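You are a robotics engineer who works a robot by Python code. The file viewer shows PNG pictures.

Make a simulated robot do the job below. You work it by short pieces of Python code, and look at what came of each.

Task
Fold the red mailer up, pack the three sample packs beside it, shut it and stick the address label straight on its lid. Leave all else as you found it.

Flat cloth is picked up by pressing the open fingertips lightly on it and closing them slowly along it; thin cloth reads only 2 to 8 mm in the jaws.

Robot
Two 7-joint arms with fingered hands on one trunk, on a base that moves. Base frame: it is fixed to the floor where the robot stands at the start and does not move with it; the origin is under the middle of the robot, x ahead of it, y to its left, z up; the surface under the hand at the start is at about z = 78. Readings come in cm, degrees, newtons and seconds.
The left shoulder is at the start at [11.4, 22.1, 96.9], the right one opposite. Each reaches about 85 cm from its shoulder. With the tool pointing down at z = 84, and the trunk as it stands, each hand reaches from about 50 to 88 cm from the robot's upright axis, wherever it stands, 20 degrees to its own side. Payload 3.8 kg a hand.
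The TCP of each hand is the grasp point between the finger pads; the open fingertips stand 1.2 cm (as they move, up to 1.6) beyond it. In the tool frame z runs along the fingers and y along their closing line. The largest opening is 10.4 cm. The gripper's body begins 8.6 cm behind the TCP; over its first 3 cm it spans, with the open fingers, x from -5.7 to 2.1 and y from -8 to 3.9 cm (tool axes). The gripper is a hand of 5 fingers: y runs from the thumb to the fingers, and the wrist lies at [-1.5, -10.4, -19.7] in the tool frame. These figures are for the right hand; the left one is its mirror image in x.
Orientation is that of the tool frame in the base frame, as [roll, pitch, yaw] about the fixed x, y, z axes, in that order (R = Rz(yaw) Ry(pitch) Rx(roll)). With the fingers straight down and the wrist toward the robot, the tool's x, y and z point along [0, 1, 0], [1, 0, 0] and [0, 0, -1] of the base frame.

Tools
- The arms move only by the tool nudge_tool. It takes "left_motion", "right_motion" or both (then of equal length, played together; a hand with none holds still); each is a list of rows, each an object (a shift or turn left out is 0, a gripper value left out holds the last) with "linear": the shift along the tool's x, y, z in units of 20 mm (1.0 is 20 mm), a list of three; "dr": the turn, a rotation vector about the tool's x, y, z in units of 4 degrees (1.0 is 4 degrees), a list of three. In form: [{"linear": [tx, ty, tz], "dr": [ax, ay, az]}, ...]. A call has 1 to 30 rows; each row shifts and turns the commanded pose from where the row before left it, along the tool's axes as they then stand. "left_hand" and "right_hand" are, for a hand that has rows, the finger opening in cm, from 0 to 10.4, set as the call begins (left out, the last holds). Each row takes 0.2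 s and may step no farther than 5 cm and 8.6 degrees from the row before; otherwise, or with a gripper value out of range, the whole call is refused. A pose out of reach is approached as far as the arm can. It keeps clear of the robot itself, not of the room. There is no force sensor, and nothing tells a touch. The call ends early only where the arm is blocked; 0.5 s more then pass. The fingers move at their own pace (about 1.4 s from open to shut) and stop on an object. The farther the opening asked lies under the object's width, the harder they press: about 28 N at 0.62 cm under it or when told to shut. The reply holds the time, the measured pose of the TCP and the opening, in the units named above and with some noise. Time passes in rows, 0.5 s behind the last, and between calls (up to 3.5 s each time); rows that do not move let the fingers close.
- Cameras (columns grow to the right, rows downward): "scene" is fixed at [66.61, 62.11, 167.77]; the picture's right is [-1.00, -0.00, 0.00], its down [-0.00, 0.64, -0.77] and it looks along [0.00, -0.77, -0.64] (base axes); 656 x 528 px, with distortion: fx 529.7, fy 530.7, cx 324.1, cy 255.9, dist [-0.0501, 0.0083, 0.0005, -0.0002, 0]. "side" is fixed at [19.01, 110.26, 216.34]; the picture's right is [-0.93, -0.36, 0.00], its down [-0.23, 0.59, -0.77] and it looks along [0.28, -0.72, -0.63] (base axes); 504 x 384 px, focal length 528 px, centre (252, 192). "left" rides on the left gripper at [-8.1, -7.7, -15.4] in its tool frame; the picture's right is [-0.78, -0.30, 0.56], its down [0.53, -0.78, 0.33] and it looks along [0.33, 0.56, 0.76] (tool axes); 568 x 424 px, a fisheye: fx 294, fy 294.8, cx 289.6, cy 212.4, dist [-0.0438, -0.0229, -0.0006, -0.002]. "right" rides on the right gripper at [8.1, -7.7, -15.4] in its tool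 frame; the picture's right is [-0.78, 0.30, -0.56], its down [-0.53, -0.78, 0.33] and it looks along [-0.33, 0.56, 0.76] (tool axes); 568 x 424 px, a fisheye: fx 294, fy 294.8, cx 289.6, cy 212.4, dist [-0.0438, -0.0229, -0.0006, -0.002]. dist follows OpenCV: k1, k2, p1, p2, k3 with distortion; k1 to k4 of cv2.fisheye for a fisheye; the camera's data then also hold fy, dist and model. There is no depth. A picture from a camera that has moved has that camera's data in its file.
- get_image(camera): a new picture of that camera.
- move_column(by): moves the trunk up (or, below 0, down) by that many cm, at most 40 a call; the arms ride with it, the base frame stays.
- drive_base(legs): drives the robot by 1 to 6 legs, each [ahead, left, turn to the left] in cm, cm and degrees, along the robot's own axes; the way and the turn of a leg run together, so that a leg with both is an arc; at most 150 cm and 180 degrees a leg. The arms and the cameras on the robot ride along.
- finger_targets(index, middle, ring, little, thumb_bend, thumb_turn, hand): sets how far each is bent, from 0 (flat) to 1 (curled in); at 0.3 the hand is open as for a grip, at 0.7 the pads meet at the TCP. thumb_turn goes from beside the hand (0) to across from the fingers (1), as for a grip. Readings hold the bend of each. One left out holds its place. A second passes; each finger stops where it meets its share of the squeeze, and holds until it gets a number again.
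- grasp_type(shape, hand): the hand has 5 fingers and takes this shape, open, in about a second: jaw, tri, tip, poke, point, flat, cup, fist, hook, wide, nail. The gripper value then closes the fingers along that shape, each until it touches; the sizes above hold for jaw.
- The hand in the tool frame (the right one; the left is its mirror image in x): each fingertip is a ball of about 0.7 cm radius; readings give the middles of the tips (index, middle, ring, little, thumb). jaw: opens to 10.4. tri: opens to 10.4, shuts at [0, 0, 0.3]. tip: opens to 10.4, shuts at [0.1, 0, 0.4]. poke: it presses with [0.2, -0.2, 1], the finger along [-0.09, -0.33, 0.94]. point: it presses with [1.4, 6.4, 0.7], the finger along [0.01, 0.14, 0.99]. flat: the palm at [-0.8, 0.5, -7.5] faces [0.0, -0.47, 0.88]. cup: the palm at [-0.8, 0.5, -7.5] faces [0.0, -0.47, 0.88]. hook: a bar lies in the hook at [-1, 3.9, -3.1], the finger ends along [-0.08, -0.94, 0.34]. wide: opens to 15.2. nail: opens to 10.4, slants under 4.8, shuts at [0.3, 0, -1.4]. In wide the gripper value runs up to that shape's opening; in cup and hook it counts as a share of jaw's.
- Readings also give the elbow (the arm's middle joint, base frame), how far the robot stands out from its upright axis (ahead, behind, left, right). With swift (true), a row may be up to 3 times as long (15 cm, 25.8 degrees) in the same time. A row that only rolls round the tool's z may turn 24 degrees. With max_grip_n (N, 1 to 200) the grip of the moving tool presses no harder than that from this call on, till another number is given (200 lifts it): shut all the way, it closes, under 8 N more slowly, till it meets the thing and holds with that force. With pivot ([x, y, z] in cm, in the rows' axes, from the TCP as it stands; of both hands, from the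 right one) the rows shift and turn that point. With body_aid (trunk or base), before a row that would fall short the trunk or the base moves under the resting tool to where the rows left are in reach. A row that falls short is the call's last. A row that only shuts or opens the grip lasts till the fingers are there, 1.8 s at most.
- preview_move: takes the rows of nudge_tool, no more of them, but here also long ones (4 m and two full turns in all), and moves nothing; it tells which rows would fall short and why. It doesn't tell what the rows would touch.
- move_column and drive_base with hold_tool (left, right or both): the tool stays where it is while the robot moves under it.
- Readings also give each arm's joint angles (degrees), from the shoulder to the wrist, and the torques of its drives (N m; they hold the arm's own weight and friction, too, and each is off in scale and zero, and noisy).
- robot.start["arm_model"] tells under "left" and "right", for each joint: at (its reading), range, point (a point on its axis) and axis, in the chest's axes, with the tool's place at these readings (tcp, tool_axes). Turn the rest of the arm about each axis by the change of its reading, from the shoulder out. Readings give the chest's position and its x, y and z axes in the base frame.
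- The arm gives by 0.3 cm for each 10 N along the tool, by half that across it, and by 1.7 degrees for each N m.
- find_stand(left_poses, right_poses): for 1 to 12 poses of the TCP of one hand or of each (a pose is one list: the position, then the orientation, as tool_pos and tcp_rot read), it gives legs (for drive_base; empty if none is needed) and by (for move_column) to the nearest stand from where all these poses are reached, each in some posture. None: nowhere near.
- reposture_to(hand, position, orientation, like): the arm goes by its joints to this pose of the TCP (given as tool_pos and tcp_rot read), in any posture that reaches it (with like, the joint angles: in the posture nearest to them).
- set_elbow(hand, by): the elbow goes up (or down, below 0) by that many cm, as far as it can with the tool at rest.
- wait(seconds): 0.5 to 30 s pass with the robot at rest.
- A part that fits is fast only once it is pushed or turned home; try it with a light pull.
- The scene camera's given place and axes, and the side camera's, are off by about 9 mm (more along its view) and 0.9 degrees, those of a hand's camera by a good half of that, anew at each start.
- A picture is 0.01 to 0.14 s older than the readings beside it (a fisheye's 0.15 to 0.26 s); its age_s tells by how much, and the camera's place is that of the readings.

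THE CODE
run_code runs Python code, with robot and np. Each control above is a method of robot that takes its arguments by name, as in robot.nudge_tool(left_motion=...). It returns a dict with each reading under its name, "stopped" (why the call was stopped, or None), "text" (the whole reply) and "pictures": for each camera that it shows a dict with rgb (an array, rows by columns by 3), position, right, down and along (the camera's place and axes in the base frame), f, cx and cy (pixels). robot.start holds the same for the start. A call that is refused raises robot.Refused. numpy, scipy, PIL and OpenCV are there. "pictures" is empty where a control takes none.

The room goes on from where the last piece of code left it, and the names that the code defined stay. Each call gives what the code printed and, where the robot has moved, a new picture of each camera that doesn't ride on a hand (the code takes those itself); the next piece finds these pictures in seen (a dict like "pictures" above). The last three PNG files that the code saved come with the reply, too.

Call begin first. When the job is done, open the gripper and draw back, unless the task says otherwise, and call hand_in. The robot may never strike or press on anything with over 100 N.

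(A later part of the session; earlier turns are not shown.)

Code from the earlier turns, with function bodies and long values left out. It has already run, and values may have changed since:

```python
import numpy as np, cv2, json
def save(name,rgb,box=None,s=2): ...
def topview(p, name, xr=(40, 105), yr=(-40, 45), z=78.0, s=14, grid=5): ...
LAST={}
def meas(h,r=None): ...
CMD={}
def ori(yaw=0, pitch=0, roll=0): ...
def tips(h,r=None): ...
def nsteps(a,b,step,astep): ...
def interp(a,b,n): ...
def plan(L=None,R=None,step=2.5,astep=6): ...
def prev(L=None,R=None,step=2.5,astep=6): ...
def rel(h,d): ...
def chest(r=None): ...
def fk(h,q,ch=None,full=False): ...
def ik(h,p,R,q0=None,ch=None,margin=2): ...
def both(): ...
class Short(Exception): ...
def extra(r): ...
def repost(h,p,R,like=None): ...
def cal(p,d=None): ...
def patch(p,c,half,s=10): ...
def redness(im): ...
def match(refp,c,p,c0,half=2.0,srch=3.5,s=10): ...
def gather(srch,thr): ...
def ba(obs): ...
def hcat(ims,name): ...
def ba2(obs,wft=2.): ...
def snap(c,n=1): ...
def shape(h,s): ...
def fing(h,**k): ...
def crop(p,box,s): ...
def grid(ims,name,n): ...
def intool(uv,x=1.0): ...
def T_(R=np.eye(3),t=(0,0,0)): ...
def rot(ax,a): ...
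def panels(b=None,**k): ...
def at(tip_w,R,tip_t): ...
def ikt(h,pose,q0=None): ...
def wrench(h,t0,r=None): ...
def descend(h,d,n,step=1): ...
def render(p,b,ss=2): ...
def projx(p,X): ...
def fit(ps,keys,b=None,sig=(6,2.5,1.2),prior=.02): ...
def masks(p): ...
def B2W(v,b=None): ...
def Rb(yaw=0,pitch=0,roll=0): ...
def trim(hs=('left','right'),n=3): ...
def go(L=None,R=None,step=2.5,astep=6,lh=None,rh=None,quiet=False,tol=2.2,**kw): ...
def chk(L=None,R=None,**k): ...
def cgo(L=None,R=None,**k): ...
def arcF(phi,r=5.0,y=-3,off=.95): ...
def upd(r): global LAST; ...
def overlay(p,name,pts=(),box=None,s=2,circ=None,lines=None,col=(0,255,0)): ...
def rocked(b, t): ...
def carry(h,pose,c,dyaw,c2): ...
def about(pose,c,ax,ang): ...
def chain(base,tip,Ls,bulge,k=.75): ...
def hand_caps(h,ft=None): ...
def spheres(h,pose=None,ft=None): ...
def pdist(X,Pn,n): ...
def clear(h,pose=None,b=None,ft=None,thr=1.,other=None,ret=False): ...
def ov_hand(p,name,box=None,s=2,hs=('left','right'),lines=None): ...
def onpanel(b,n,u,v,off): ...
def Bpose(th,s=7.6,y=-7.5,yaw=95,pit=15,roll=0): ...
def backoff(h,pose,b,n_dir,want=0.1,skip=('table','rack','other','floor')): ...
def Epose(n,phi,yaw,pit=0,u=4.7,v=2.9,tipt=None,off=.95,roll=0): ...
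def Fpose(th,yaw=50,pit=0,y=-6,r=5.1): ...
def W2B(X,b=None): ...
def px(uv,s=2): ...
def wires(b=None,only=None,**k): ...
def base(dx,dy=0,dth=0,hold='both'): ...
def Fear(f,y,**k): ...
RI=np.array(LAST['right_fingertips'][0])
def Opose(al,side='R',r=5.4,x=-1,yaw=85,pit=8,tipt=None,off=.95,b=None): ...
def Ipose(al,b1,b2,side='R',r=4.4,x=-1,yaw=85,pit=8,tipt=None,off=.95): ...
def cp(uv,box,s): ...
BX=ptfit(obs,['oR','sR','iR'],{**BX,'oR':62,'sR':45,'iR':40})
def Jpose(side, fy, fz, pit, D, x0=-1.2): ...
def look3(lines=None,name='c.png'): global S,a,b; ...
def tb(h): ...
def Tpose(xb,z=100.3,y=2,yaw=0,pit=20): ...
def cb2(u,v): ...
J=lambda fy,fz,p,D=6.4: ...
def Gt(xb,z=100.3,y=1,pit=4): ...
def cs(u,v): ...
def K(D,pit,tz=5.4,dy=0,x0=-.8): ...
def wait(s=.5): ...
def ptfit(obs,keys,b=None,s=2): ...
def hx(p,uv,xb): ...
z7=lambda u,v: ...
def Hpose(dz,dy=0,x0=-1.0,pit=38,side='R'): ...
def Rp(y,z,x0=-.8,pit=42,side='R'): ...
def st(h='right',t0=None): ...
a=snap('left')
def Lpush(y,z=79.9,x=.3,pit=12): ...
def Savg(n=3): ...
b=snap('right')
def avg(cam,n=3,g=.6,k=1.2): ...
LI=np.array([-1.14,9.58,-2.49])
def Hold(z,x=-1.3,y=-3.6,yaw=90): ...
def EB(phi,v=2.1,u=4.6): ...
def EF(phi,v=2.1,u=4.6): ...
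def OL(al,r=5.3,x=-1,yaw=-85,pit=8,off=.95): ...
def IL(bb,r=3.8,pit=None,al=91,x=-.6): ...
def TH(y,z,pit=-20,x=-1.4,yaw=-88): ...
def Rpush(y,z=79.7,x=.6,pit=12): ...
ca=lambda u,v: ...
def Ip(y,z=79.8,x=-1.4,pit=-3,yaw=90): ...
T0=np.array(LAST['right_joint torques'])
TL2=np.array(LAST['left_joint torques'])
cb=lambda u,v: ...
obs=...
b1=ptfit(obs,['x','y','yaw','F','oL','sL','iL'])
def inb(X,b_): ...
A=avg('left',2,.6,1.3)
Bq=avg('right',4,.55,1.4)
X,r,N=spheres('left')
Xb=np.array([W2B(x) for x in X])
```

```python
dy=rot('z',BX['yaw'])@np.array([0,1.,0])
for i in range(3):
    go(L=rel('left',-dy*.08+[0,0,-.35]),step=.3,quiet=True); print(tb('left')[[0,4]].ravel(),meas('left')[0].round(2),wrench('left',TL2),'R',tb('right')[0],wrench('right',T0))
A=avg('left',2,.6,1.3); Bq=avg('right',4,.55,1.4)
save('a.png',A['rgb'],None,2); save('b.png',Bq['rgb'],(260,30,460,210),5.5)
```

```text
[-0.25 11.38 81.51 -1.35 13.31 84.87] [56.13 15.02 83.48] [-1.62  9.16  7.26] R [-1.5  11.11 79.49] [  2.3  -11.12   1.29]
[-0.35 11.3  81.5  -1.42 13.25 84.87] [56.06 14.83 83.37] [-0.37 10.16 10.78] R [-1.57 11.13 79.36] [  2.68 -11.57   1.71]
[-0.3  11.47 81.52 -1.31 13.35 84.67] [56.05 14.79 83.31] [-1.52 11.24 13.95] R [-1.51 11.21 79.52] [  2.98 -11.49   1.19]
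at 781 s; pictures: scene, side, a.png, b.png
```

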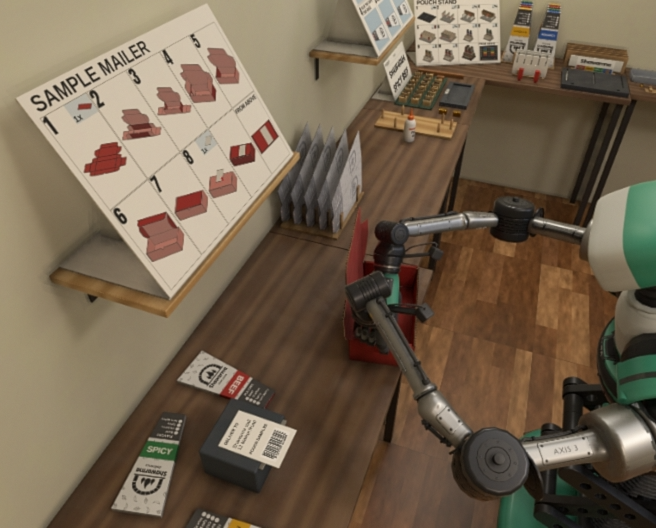

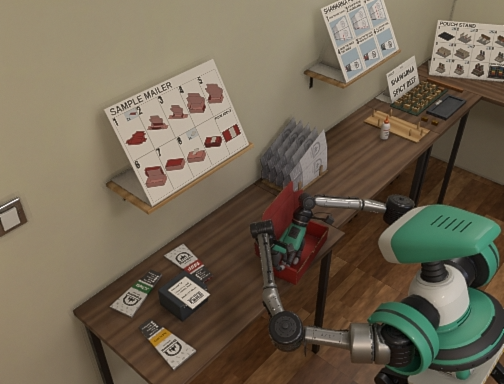

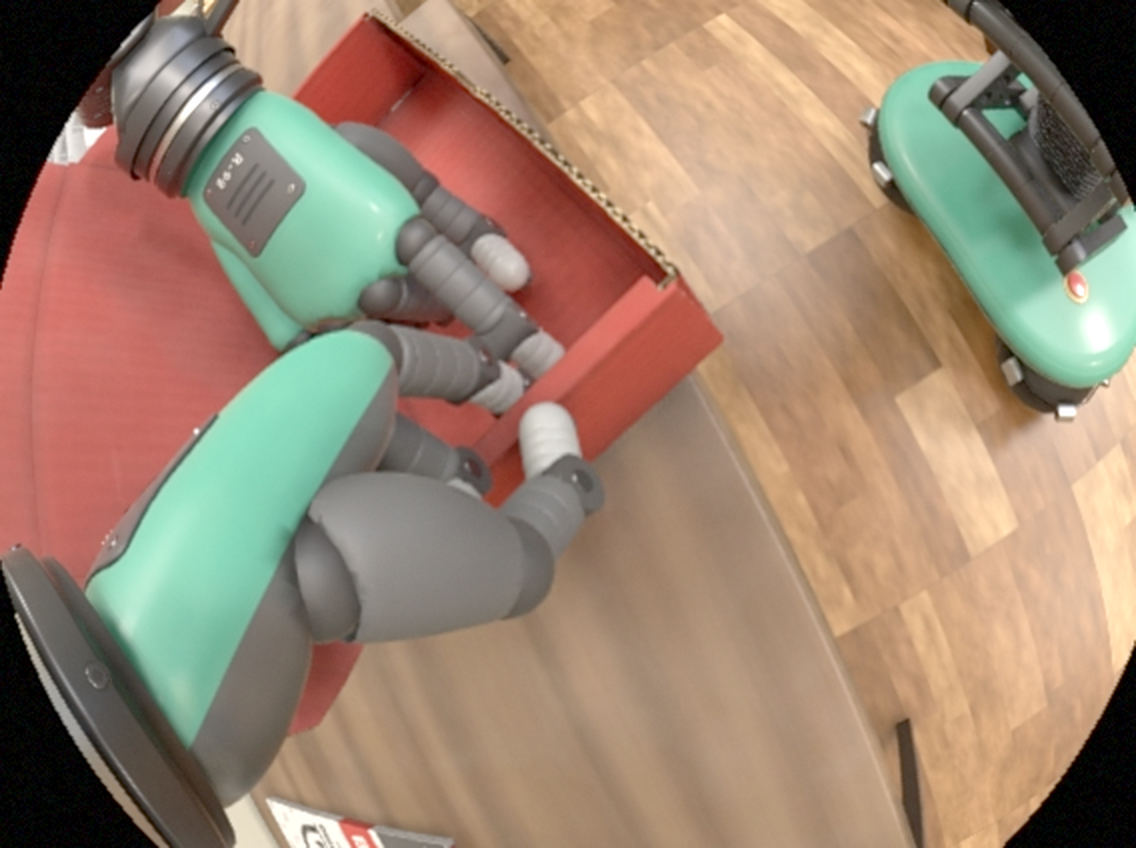

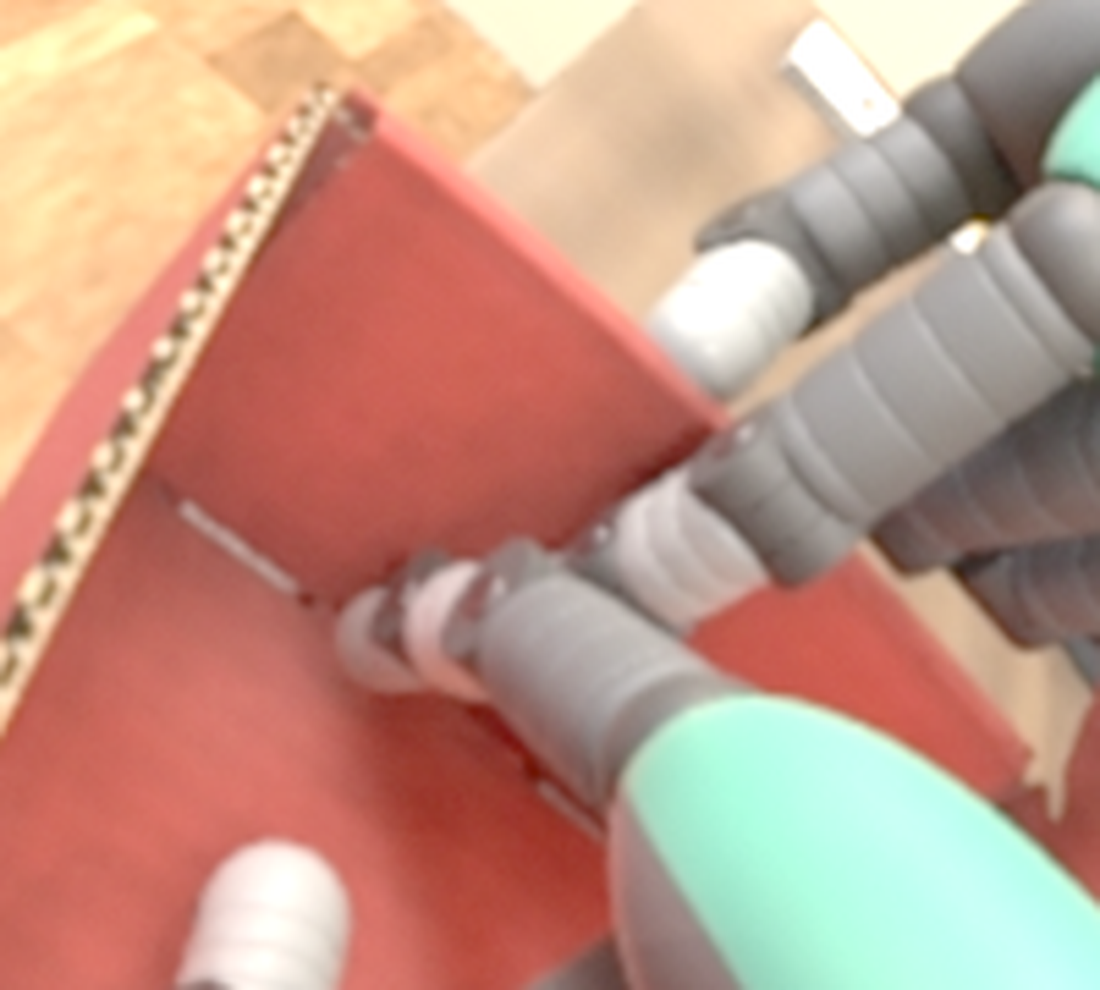

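```python
go(L=rel('left',[0,0,.6]),step=.3,quiet=True)
print(W2B(CMD['right'][0]+CMD['right'][1]@RI))
for y in (12.7,13.1):
    go(R=Ip(y,79.9,x=-1.5,pit=0),step=.3,quiet=True); print(y,tb('right')[0],wrench('right',T0),'L',tb('left')[[0,4]].ravel(),wrench('left',TL2))
go(R=[Ip(11,79.9,x=-1.5),Ip(7,81,x=-.5)],step=.5,quiet=True)
print(tb('left')[[0,4]].ravel(),wrench('left',TL2))
A=avg('left',2,.6,1.3); Bq=avg('right',4,.55,1.4)
save('a.png',A['rgb'],None,2); save('b.png',Bq['rgb'],(260,30,460,210),5.5)
```

```text
[-1.54 12.3  79.6 ]
12.7 [-1.42 11.4  79.17] [  2.71 -10.94   3.66] L [-0.13 11.62 81.16 -1.37 13.52 84.27] [-1.8   8.36  2.41]
13.1 [-1.34 11.56 79.  ] [  2.01 -11.96   2.15] L [-0.15 11.61 81.16 -1.38 13.52 84.27] [-1.01  8.14  1.49]
[-0.23 11.17 81.2  -1.32 13.06 84.37] [-0.14  2.22  0.86]
at 787 s; pictures: scene, side, a.png, b.png
```

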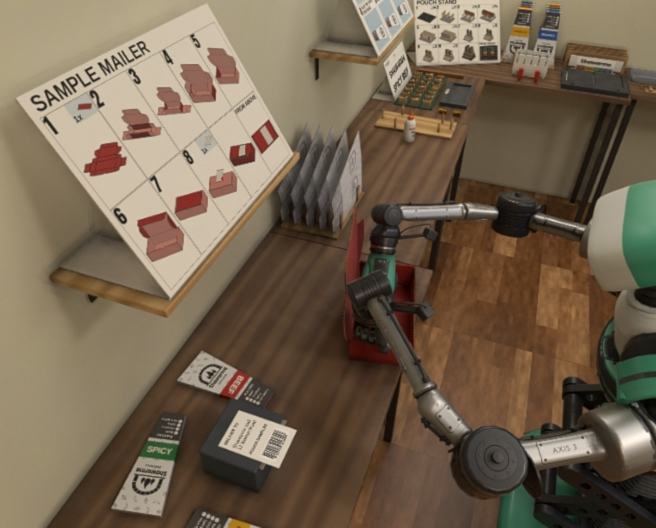

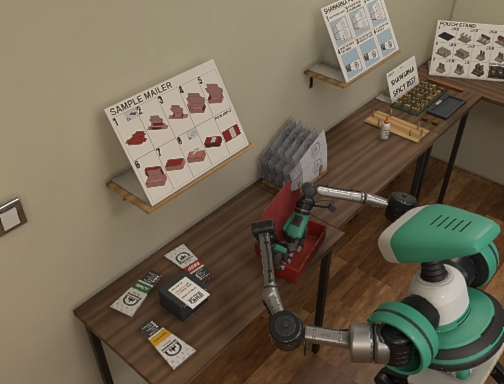

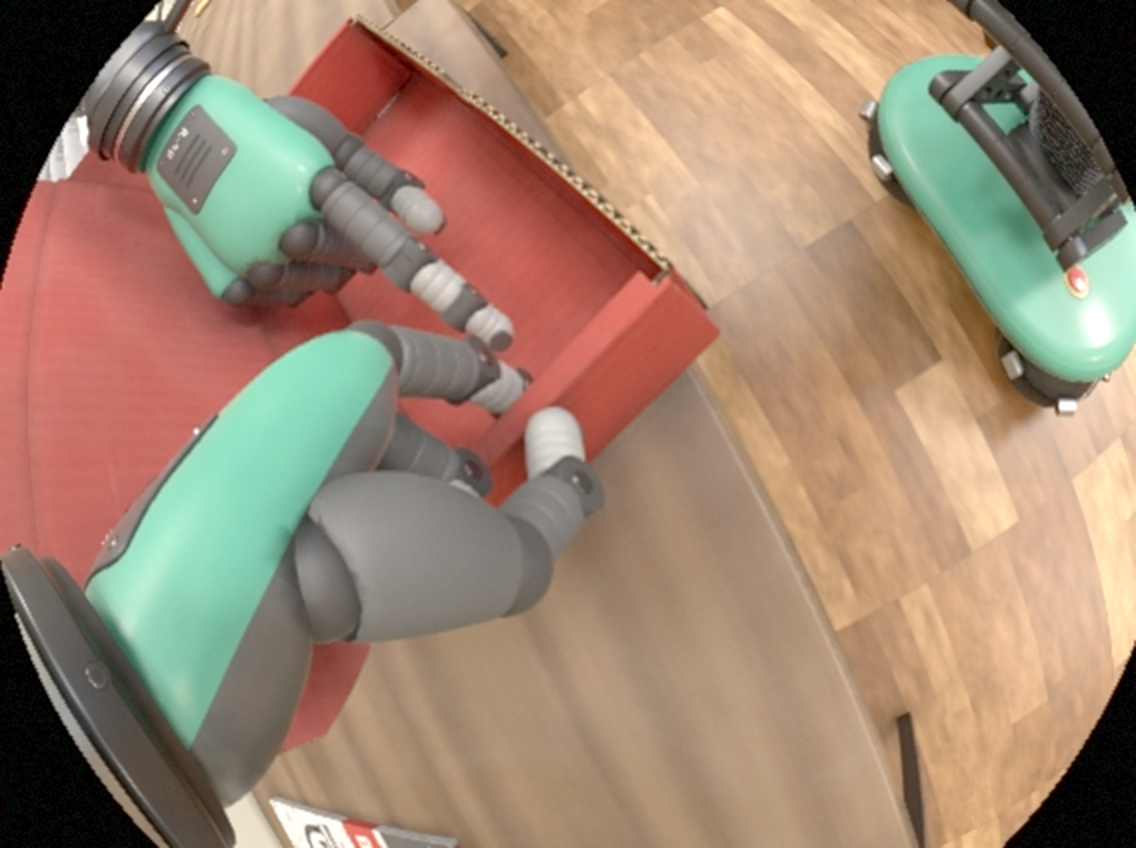

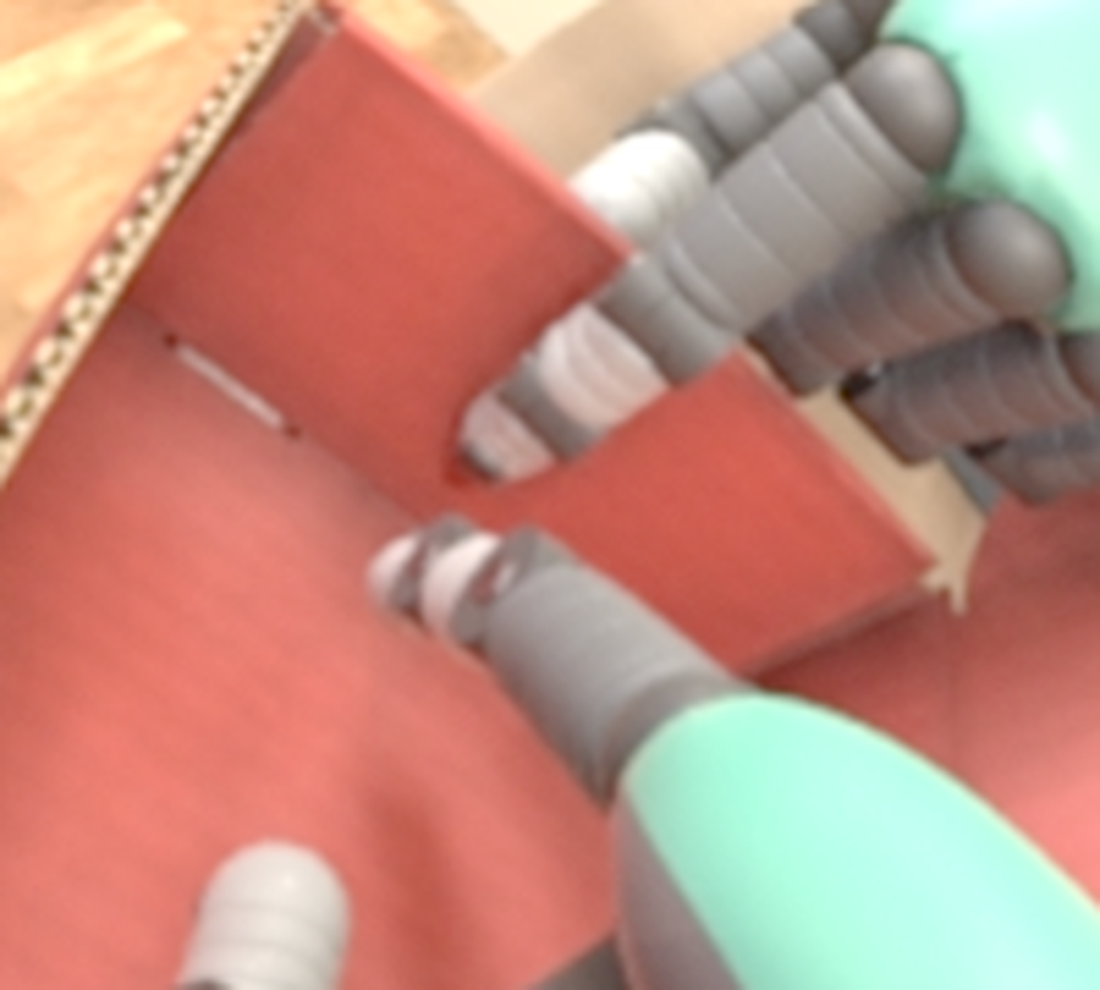

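```python
ims=[Bq['rgb']]
for i in range(3):
    go(L=rel('left',[0,0,-.4]),step=.3,quiet=True); print(tb('left')[[0,4]].ravel(),meas('left')[0].round(2),wrench('left',TL2))
    ims.append(avg('right',4,.55,1.4)['rgb'])
save('b.png',np.hstack([i[20:130,270:340] for i in ims]),None,5)
save('a.png',ims[-1],(260,10,460,190),5.5)
```

```text
[-0.23 11.13 81.18 -1.33 13.04 84.34] [56.15 14.47 83.13] [1.07 2.52 8.17]
[-0.36 11.42 81.32 -1.4  13.25 84.35] [56.05 14.65 83.11] [-0.57  2.95 14.23]
[-0.27 11.24 81.22 -1.41 13.16 84.2 ] [56.05 14.56 82.95] [ 0.68  5.54 19.45]
at 789 s; pictures: scene, side, b.png, a.png
```

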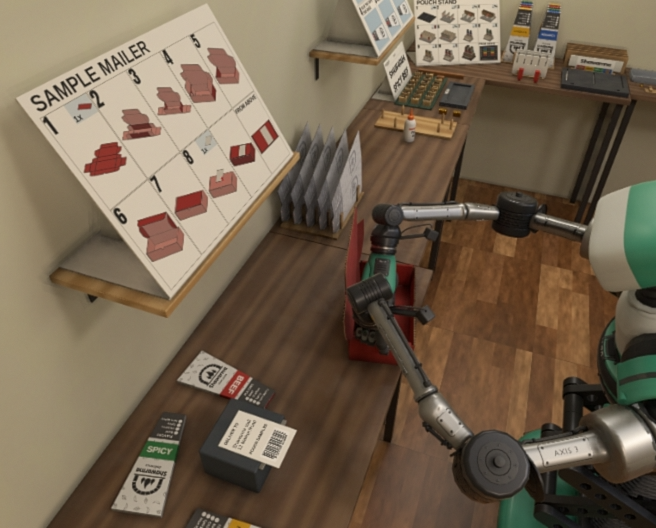

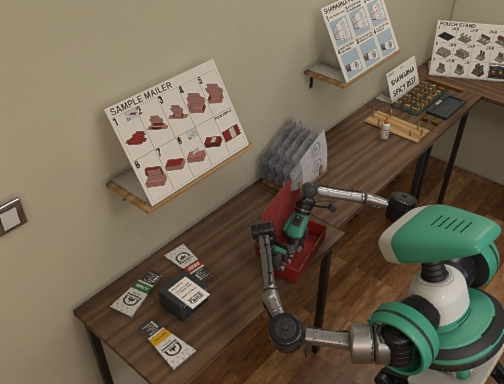

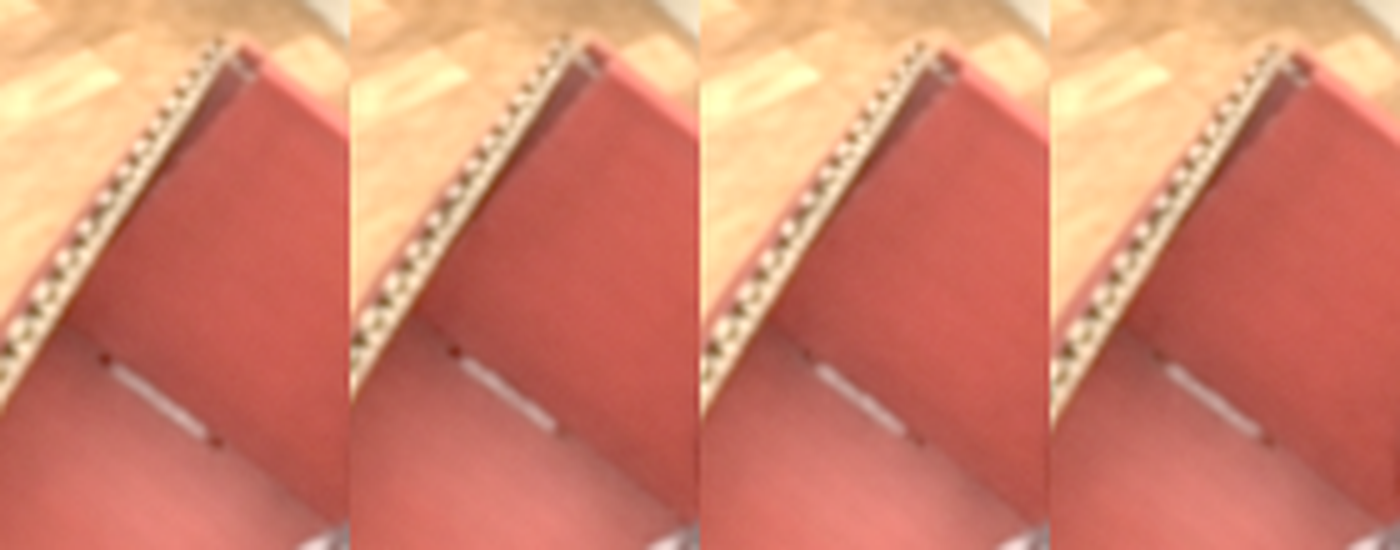

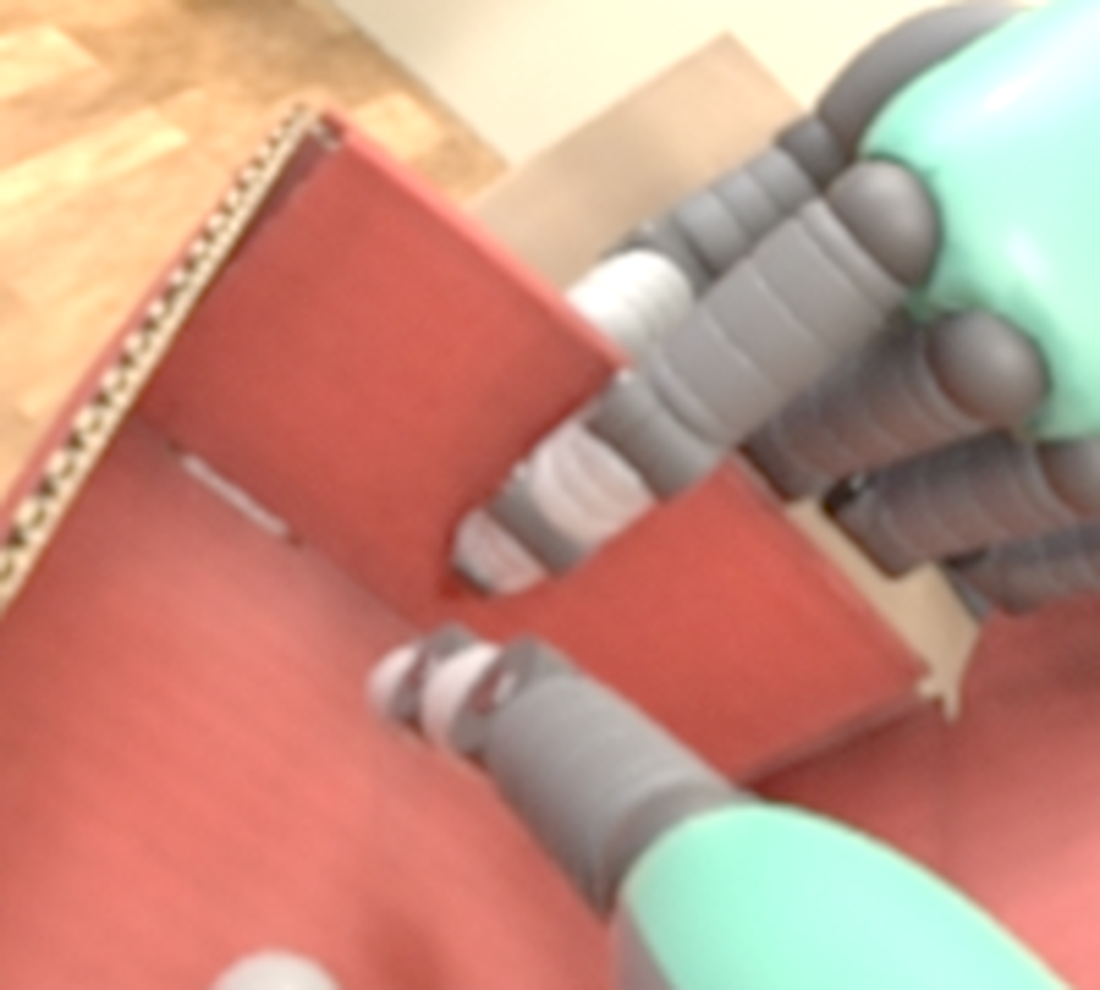

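```python
go(L=rel('left',[0,0,1.3]),step=.3,quiet=True); print(tb('left')[[0,4]].ravel(),wrench('left',TL2),LAST['left_bend'])
i0=avg('right',4,.55,1.4)['rgb']
fing('left',index=.24); print(tb('left')[[0,4]].ravel(),wrench('left',TL2),LAST['left_bend'])
i1=avg('right',4,.55,1.4)['rgb']
save('b.png',np.hstack([i[20:150,270:370] for i in (i0,i1)]),None,6)
```

```text
[-0.1  11.08 81.1  -1.23 12.95 84.14] [-0.12  1.61 -4.46] [0.37, 1.0, 0.99, 0.98, 0.94, 0.86]
[-0.62  9.46 80.88 -1.35 12.43 84.25] [-0.49  0.35 -7.33] [0.25, 1.0, 0.99, 0.98, 0.99, 0.87]
at 792 s; pictures: scene, side, b.png
```

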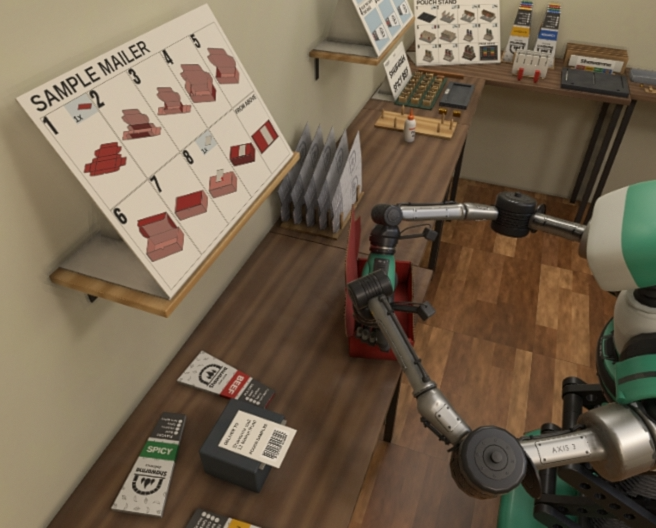

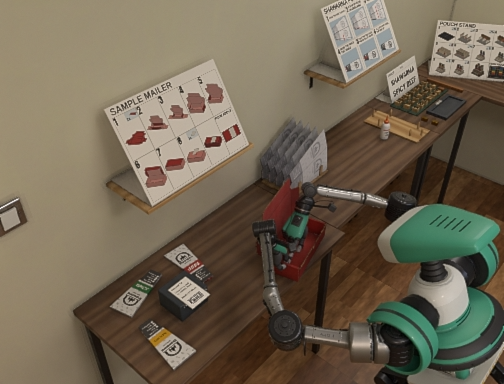

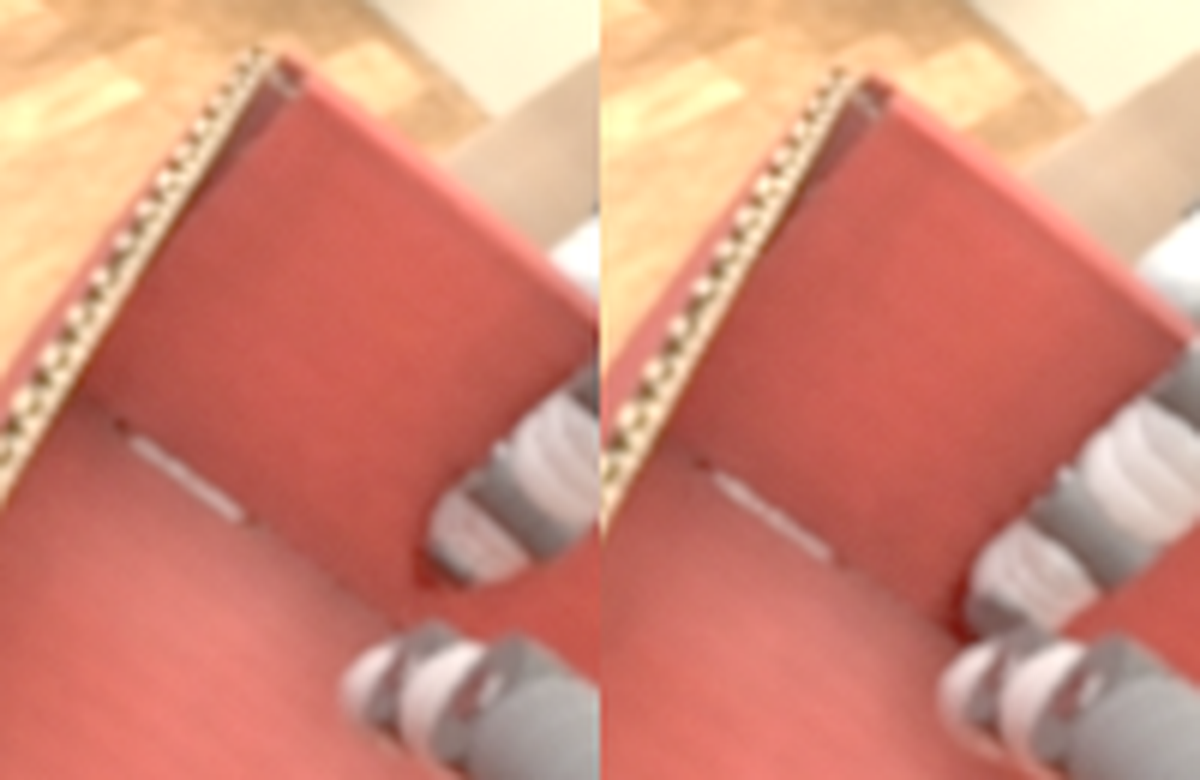

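```python
go(R=Ip(4.5,82.5,x=-.5),step=1,quiet=True)
fing('left',index=.12); print(tb('left')[[0,4]].ravel())
i2=avg('right',4,.55,1.4)['rgb']
go(L=rel('left',dy*.6+[0,0,1]),step=.5,quiet=True)
go(L=rel('left',[0,0,7]),step=1.5,quiet=True)
go(L=at(B2W([-1,16,91]),Rb(-95,0),LI),step=2,quiet=True)
A=avg('left',2,.6,1.3); Bq=avg('right',4,.55,1.4)
save('a.png',A['rgb'],None,2); save('b.png',Bq['rgb'],(240,0,440,180),5.5); S=Savg(); save('c.png',S['rgb'],(320,200,450,380),6)
```

```text
[-1.17  7.99 81.22 -1.37 12.42 84.26]
at 798 s; pictures: scene, side, a.png, b.png, c.png
```

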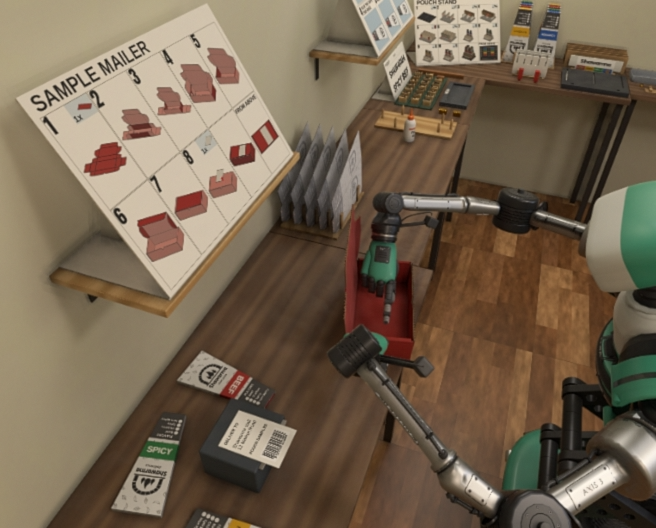

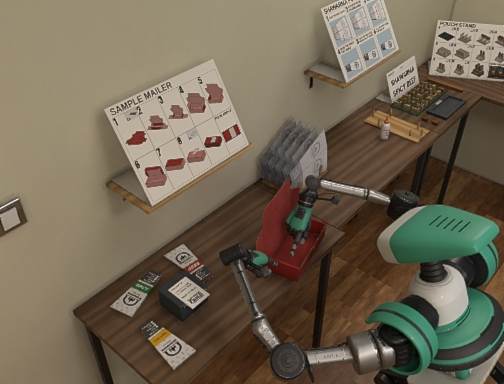

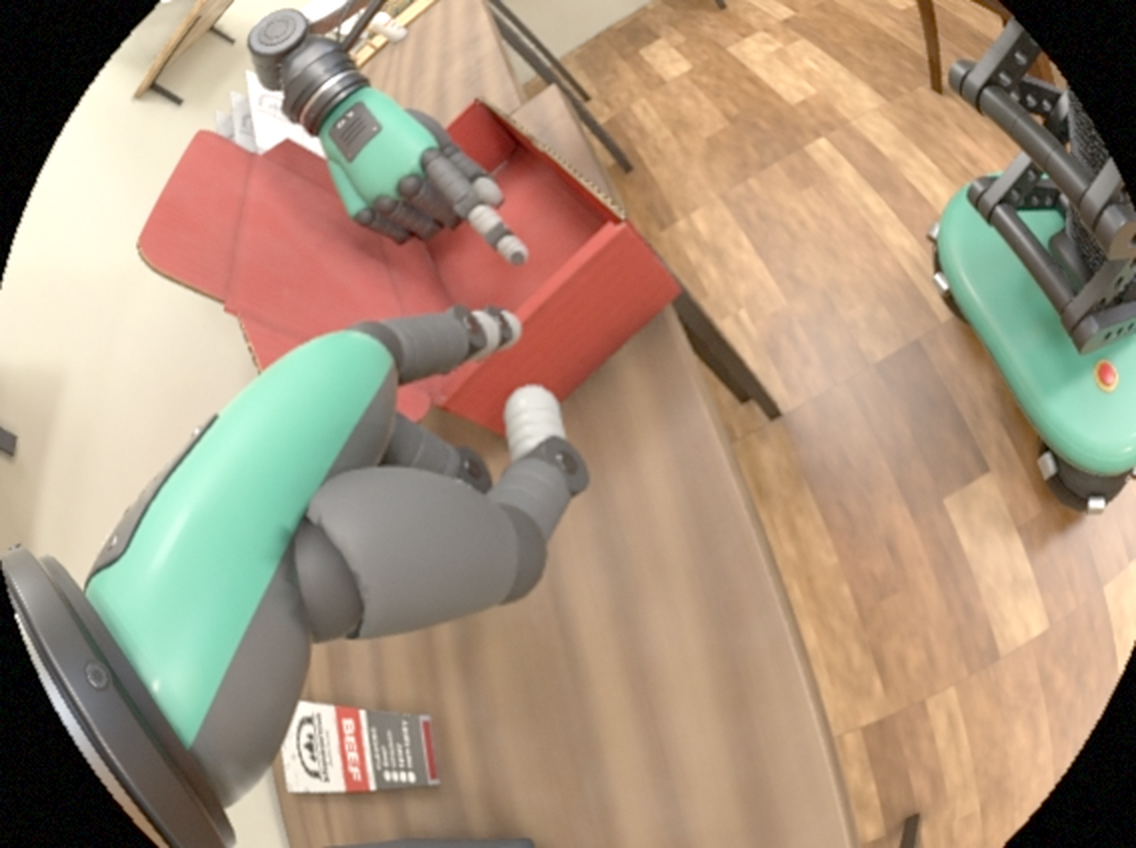

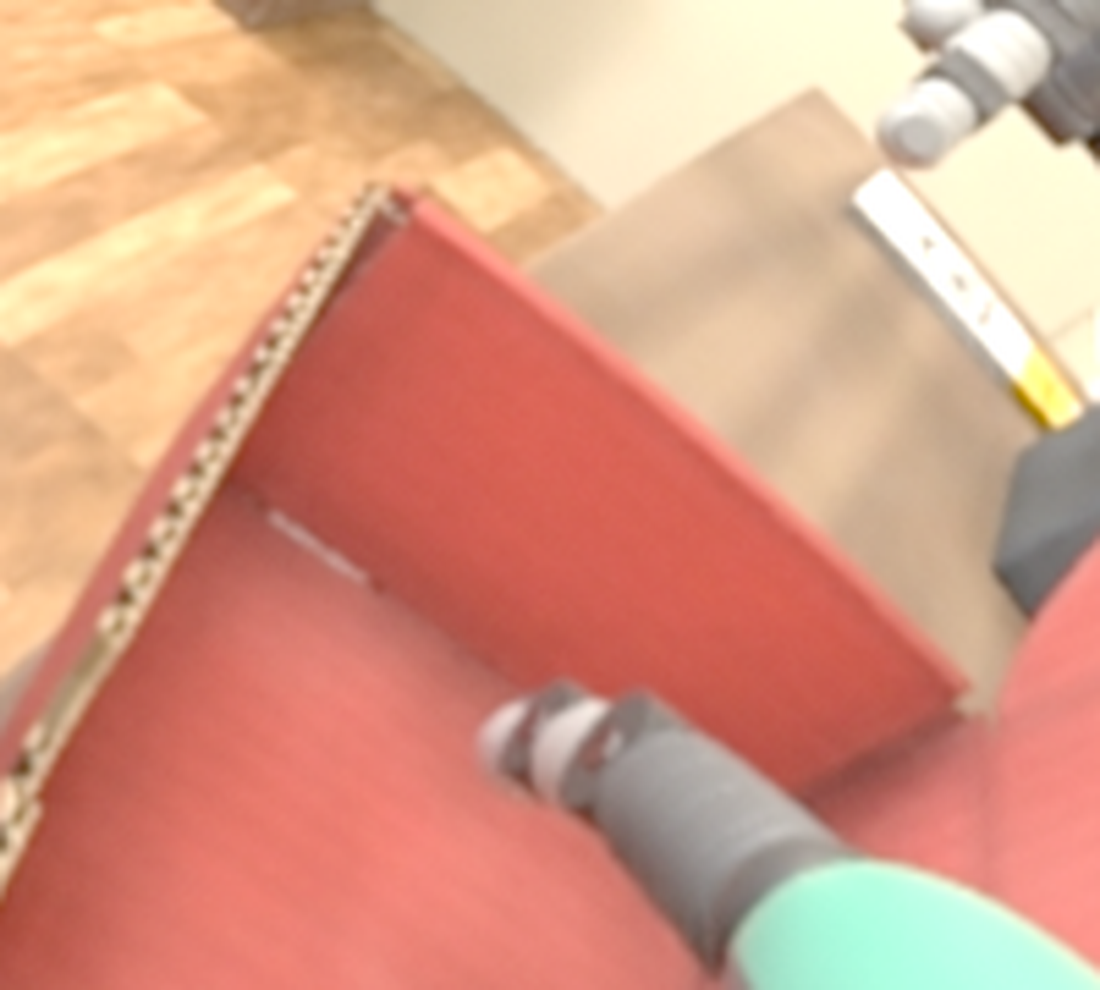

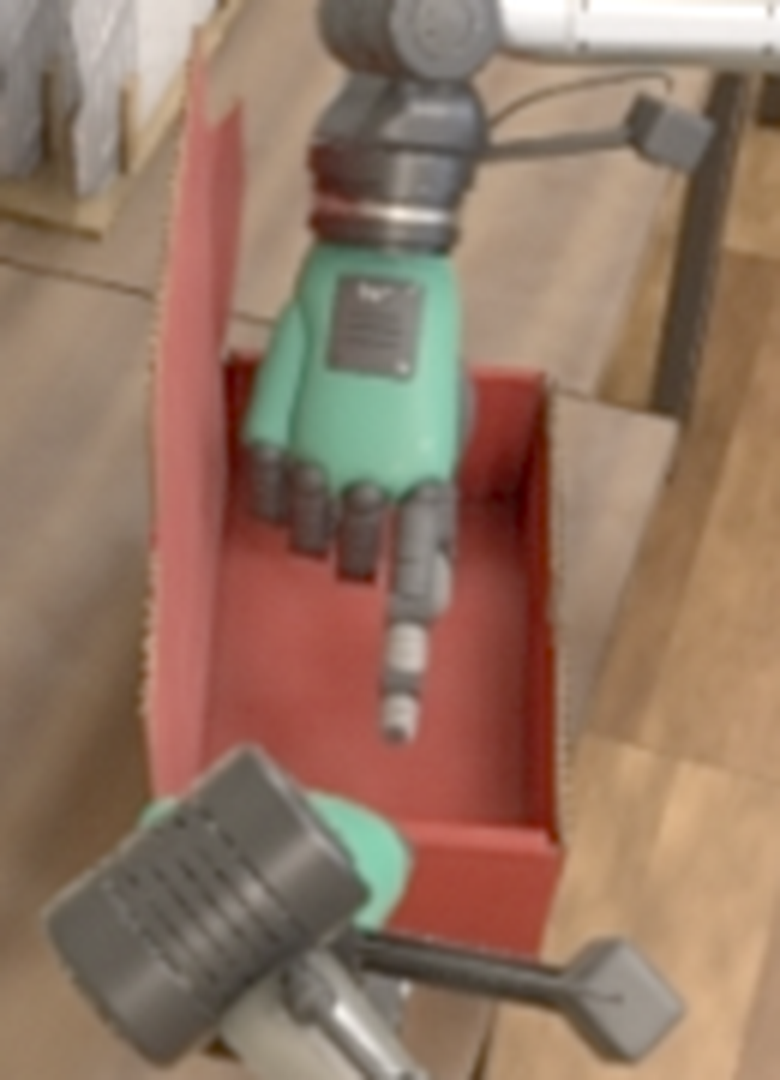

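```python
BX.update(sL=88,iL=92,oL=90,yaw=13,x=58.6,y=-1.6)
go(R=[rel('right',[-1,0,10])],step=2,quiet=True)
go(R=(np.array([50.,-18,94]),ori(70,0)),L=(np.array([54.,30,98]),ori(-50,0)),step=3,quiet=True)
shape('left','jaw'); shape('right','jaw')
go(L=(np.array([58.,33,99]),ori(0,0)),step=3)
A=snap('left'); save('a.png',A['rgb'],None,2)
S=Savg(); topview(S,'c.png',(48,98),(10,72),79.5,16)
```

```text
left [57.76 33.12 99.12]  err [-0.24  0.12  0.12] ang 0.3 gap 10.14 q [113.6, 61.1, -55.8, 92.5, 74.2, -93.7, 26.4]
right [ 50.07 -18.04  94.1 ]  err [ 0.07 -0.04  0.1 ] ang 0.3 gap 10.38 q [112.8, 60.0, -64.2, 100.8, 112.4, -82.7, -24.6]
at 806 s; pictures: scene, side, a.png, c.png
```

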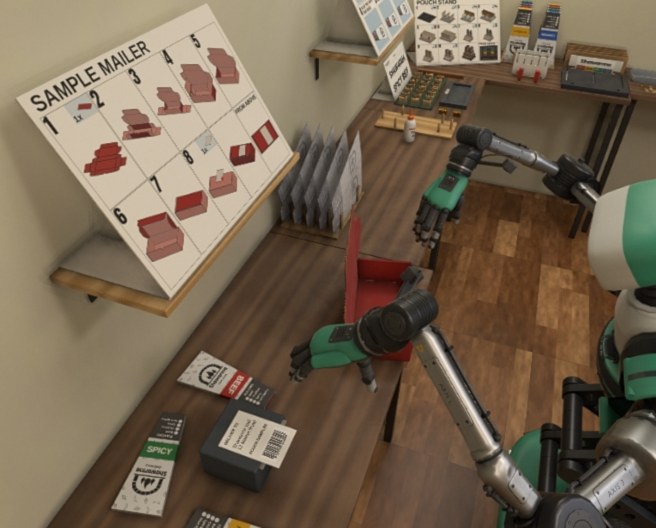

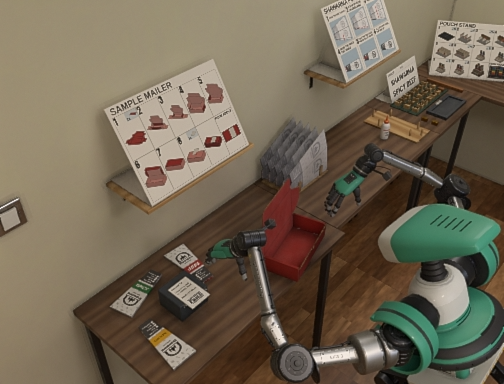

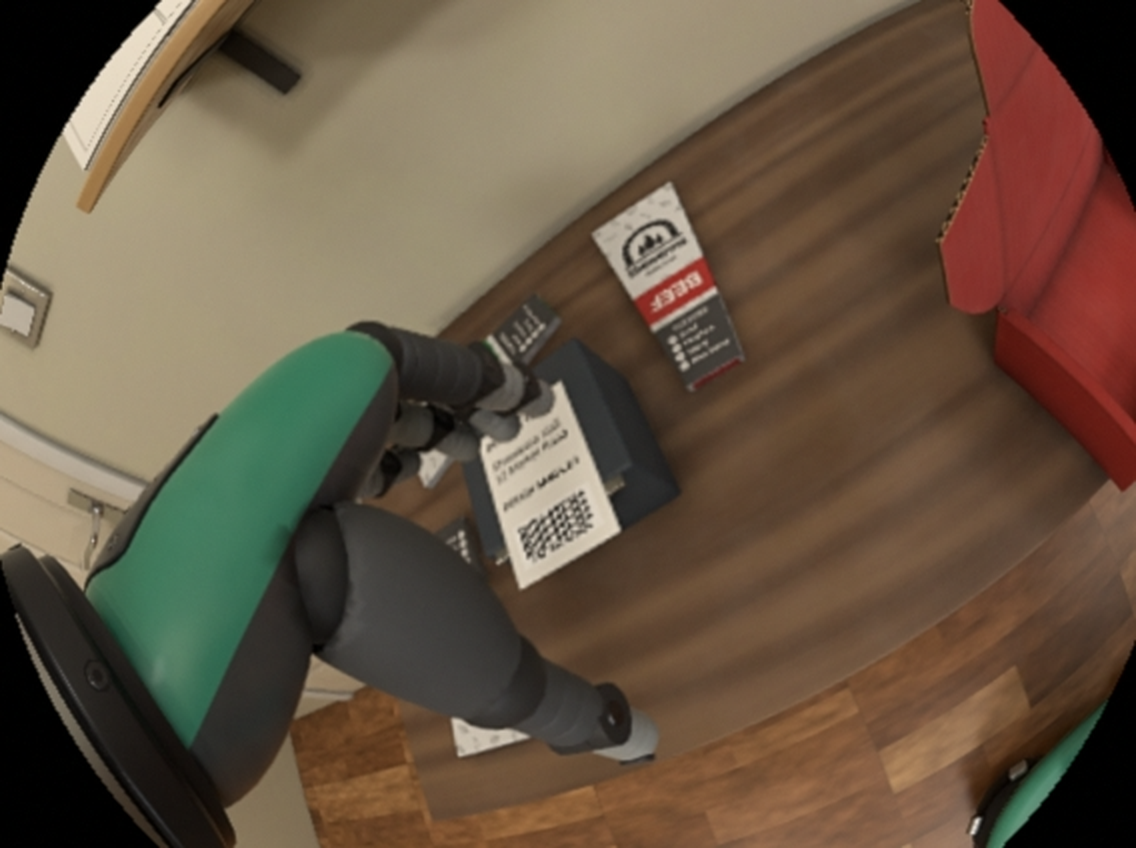

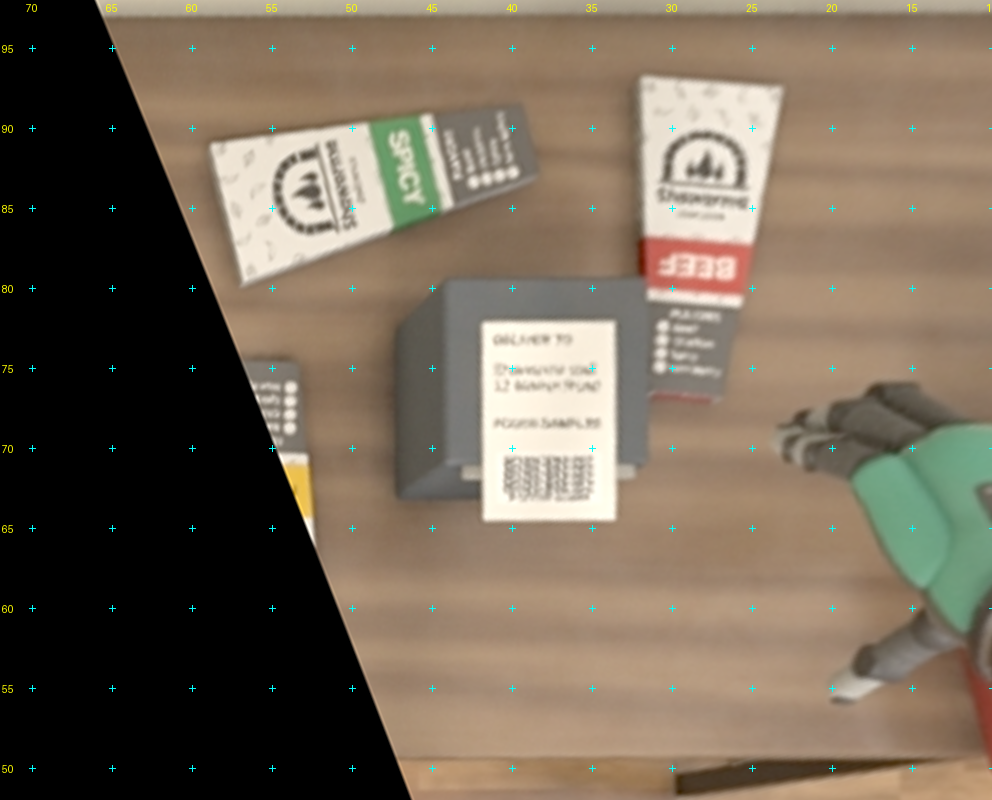

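```python
print([ (k,v) for k,v in LAST.items() if 'out' in k or 'elbow' in k or 'heading' in k])
V=[avg('left',2,.8,1.1)]
go(L=(np.array([58.,52,98]),ori(0,0)),step=3,quiet=True); V.append(avg('left',2,.8,1.1))
go(L=(np.array([54.,68,96]),ori(10,0)),step=3); V.append(avg('left',2,.8,1.1))
save('a.png',V[1]['rgb'],None,2); save('b.png',V[2]['rgb'],None,2)
```

```text
[('left_elbow', [38.37, 35.43, 99.72]), ('right_elbow', [6.66, -51.62, 98.46]), ("left joints allow a turn about the tool's z of", [90.0, -110.0]), ('robot x, y, heading', [-3.77, 1.3, -20.6]), ('stands out', [69.3, 35.5, 53.8, 53.5])]
left [53.98 67.88 96.13]  err [-0.02 -0.12  0.13] ang 0.5 gap 10.14 q [121.1, 64.2, -51.4, 34.7, 67.2, -85.4, -24.4]
right [ 50.07 -18.04  94.1 ]  err [ 0.07 -0.04  0.1 ] ang 0.3 gap 10.38 q [112.5, 60.0, -64.4, 100.8, 112.3, -82.4, -24.7]
at 809 s; pictures: scene, side, a.png, b.png
```

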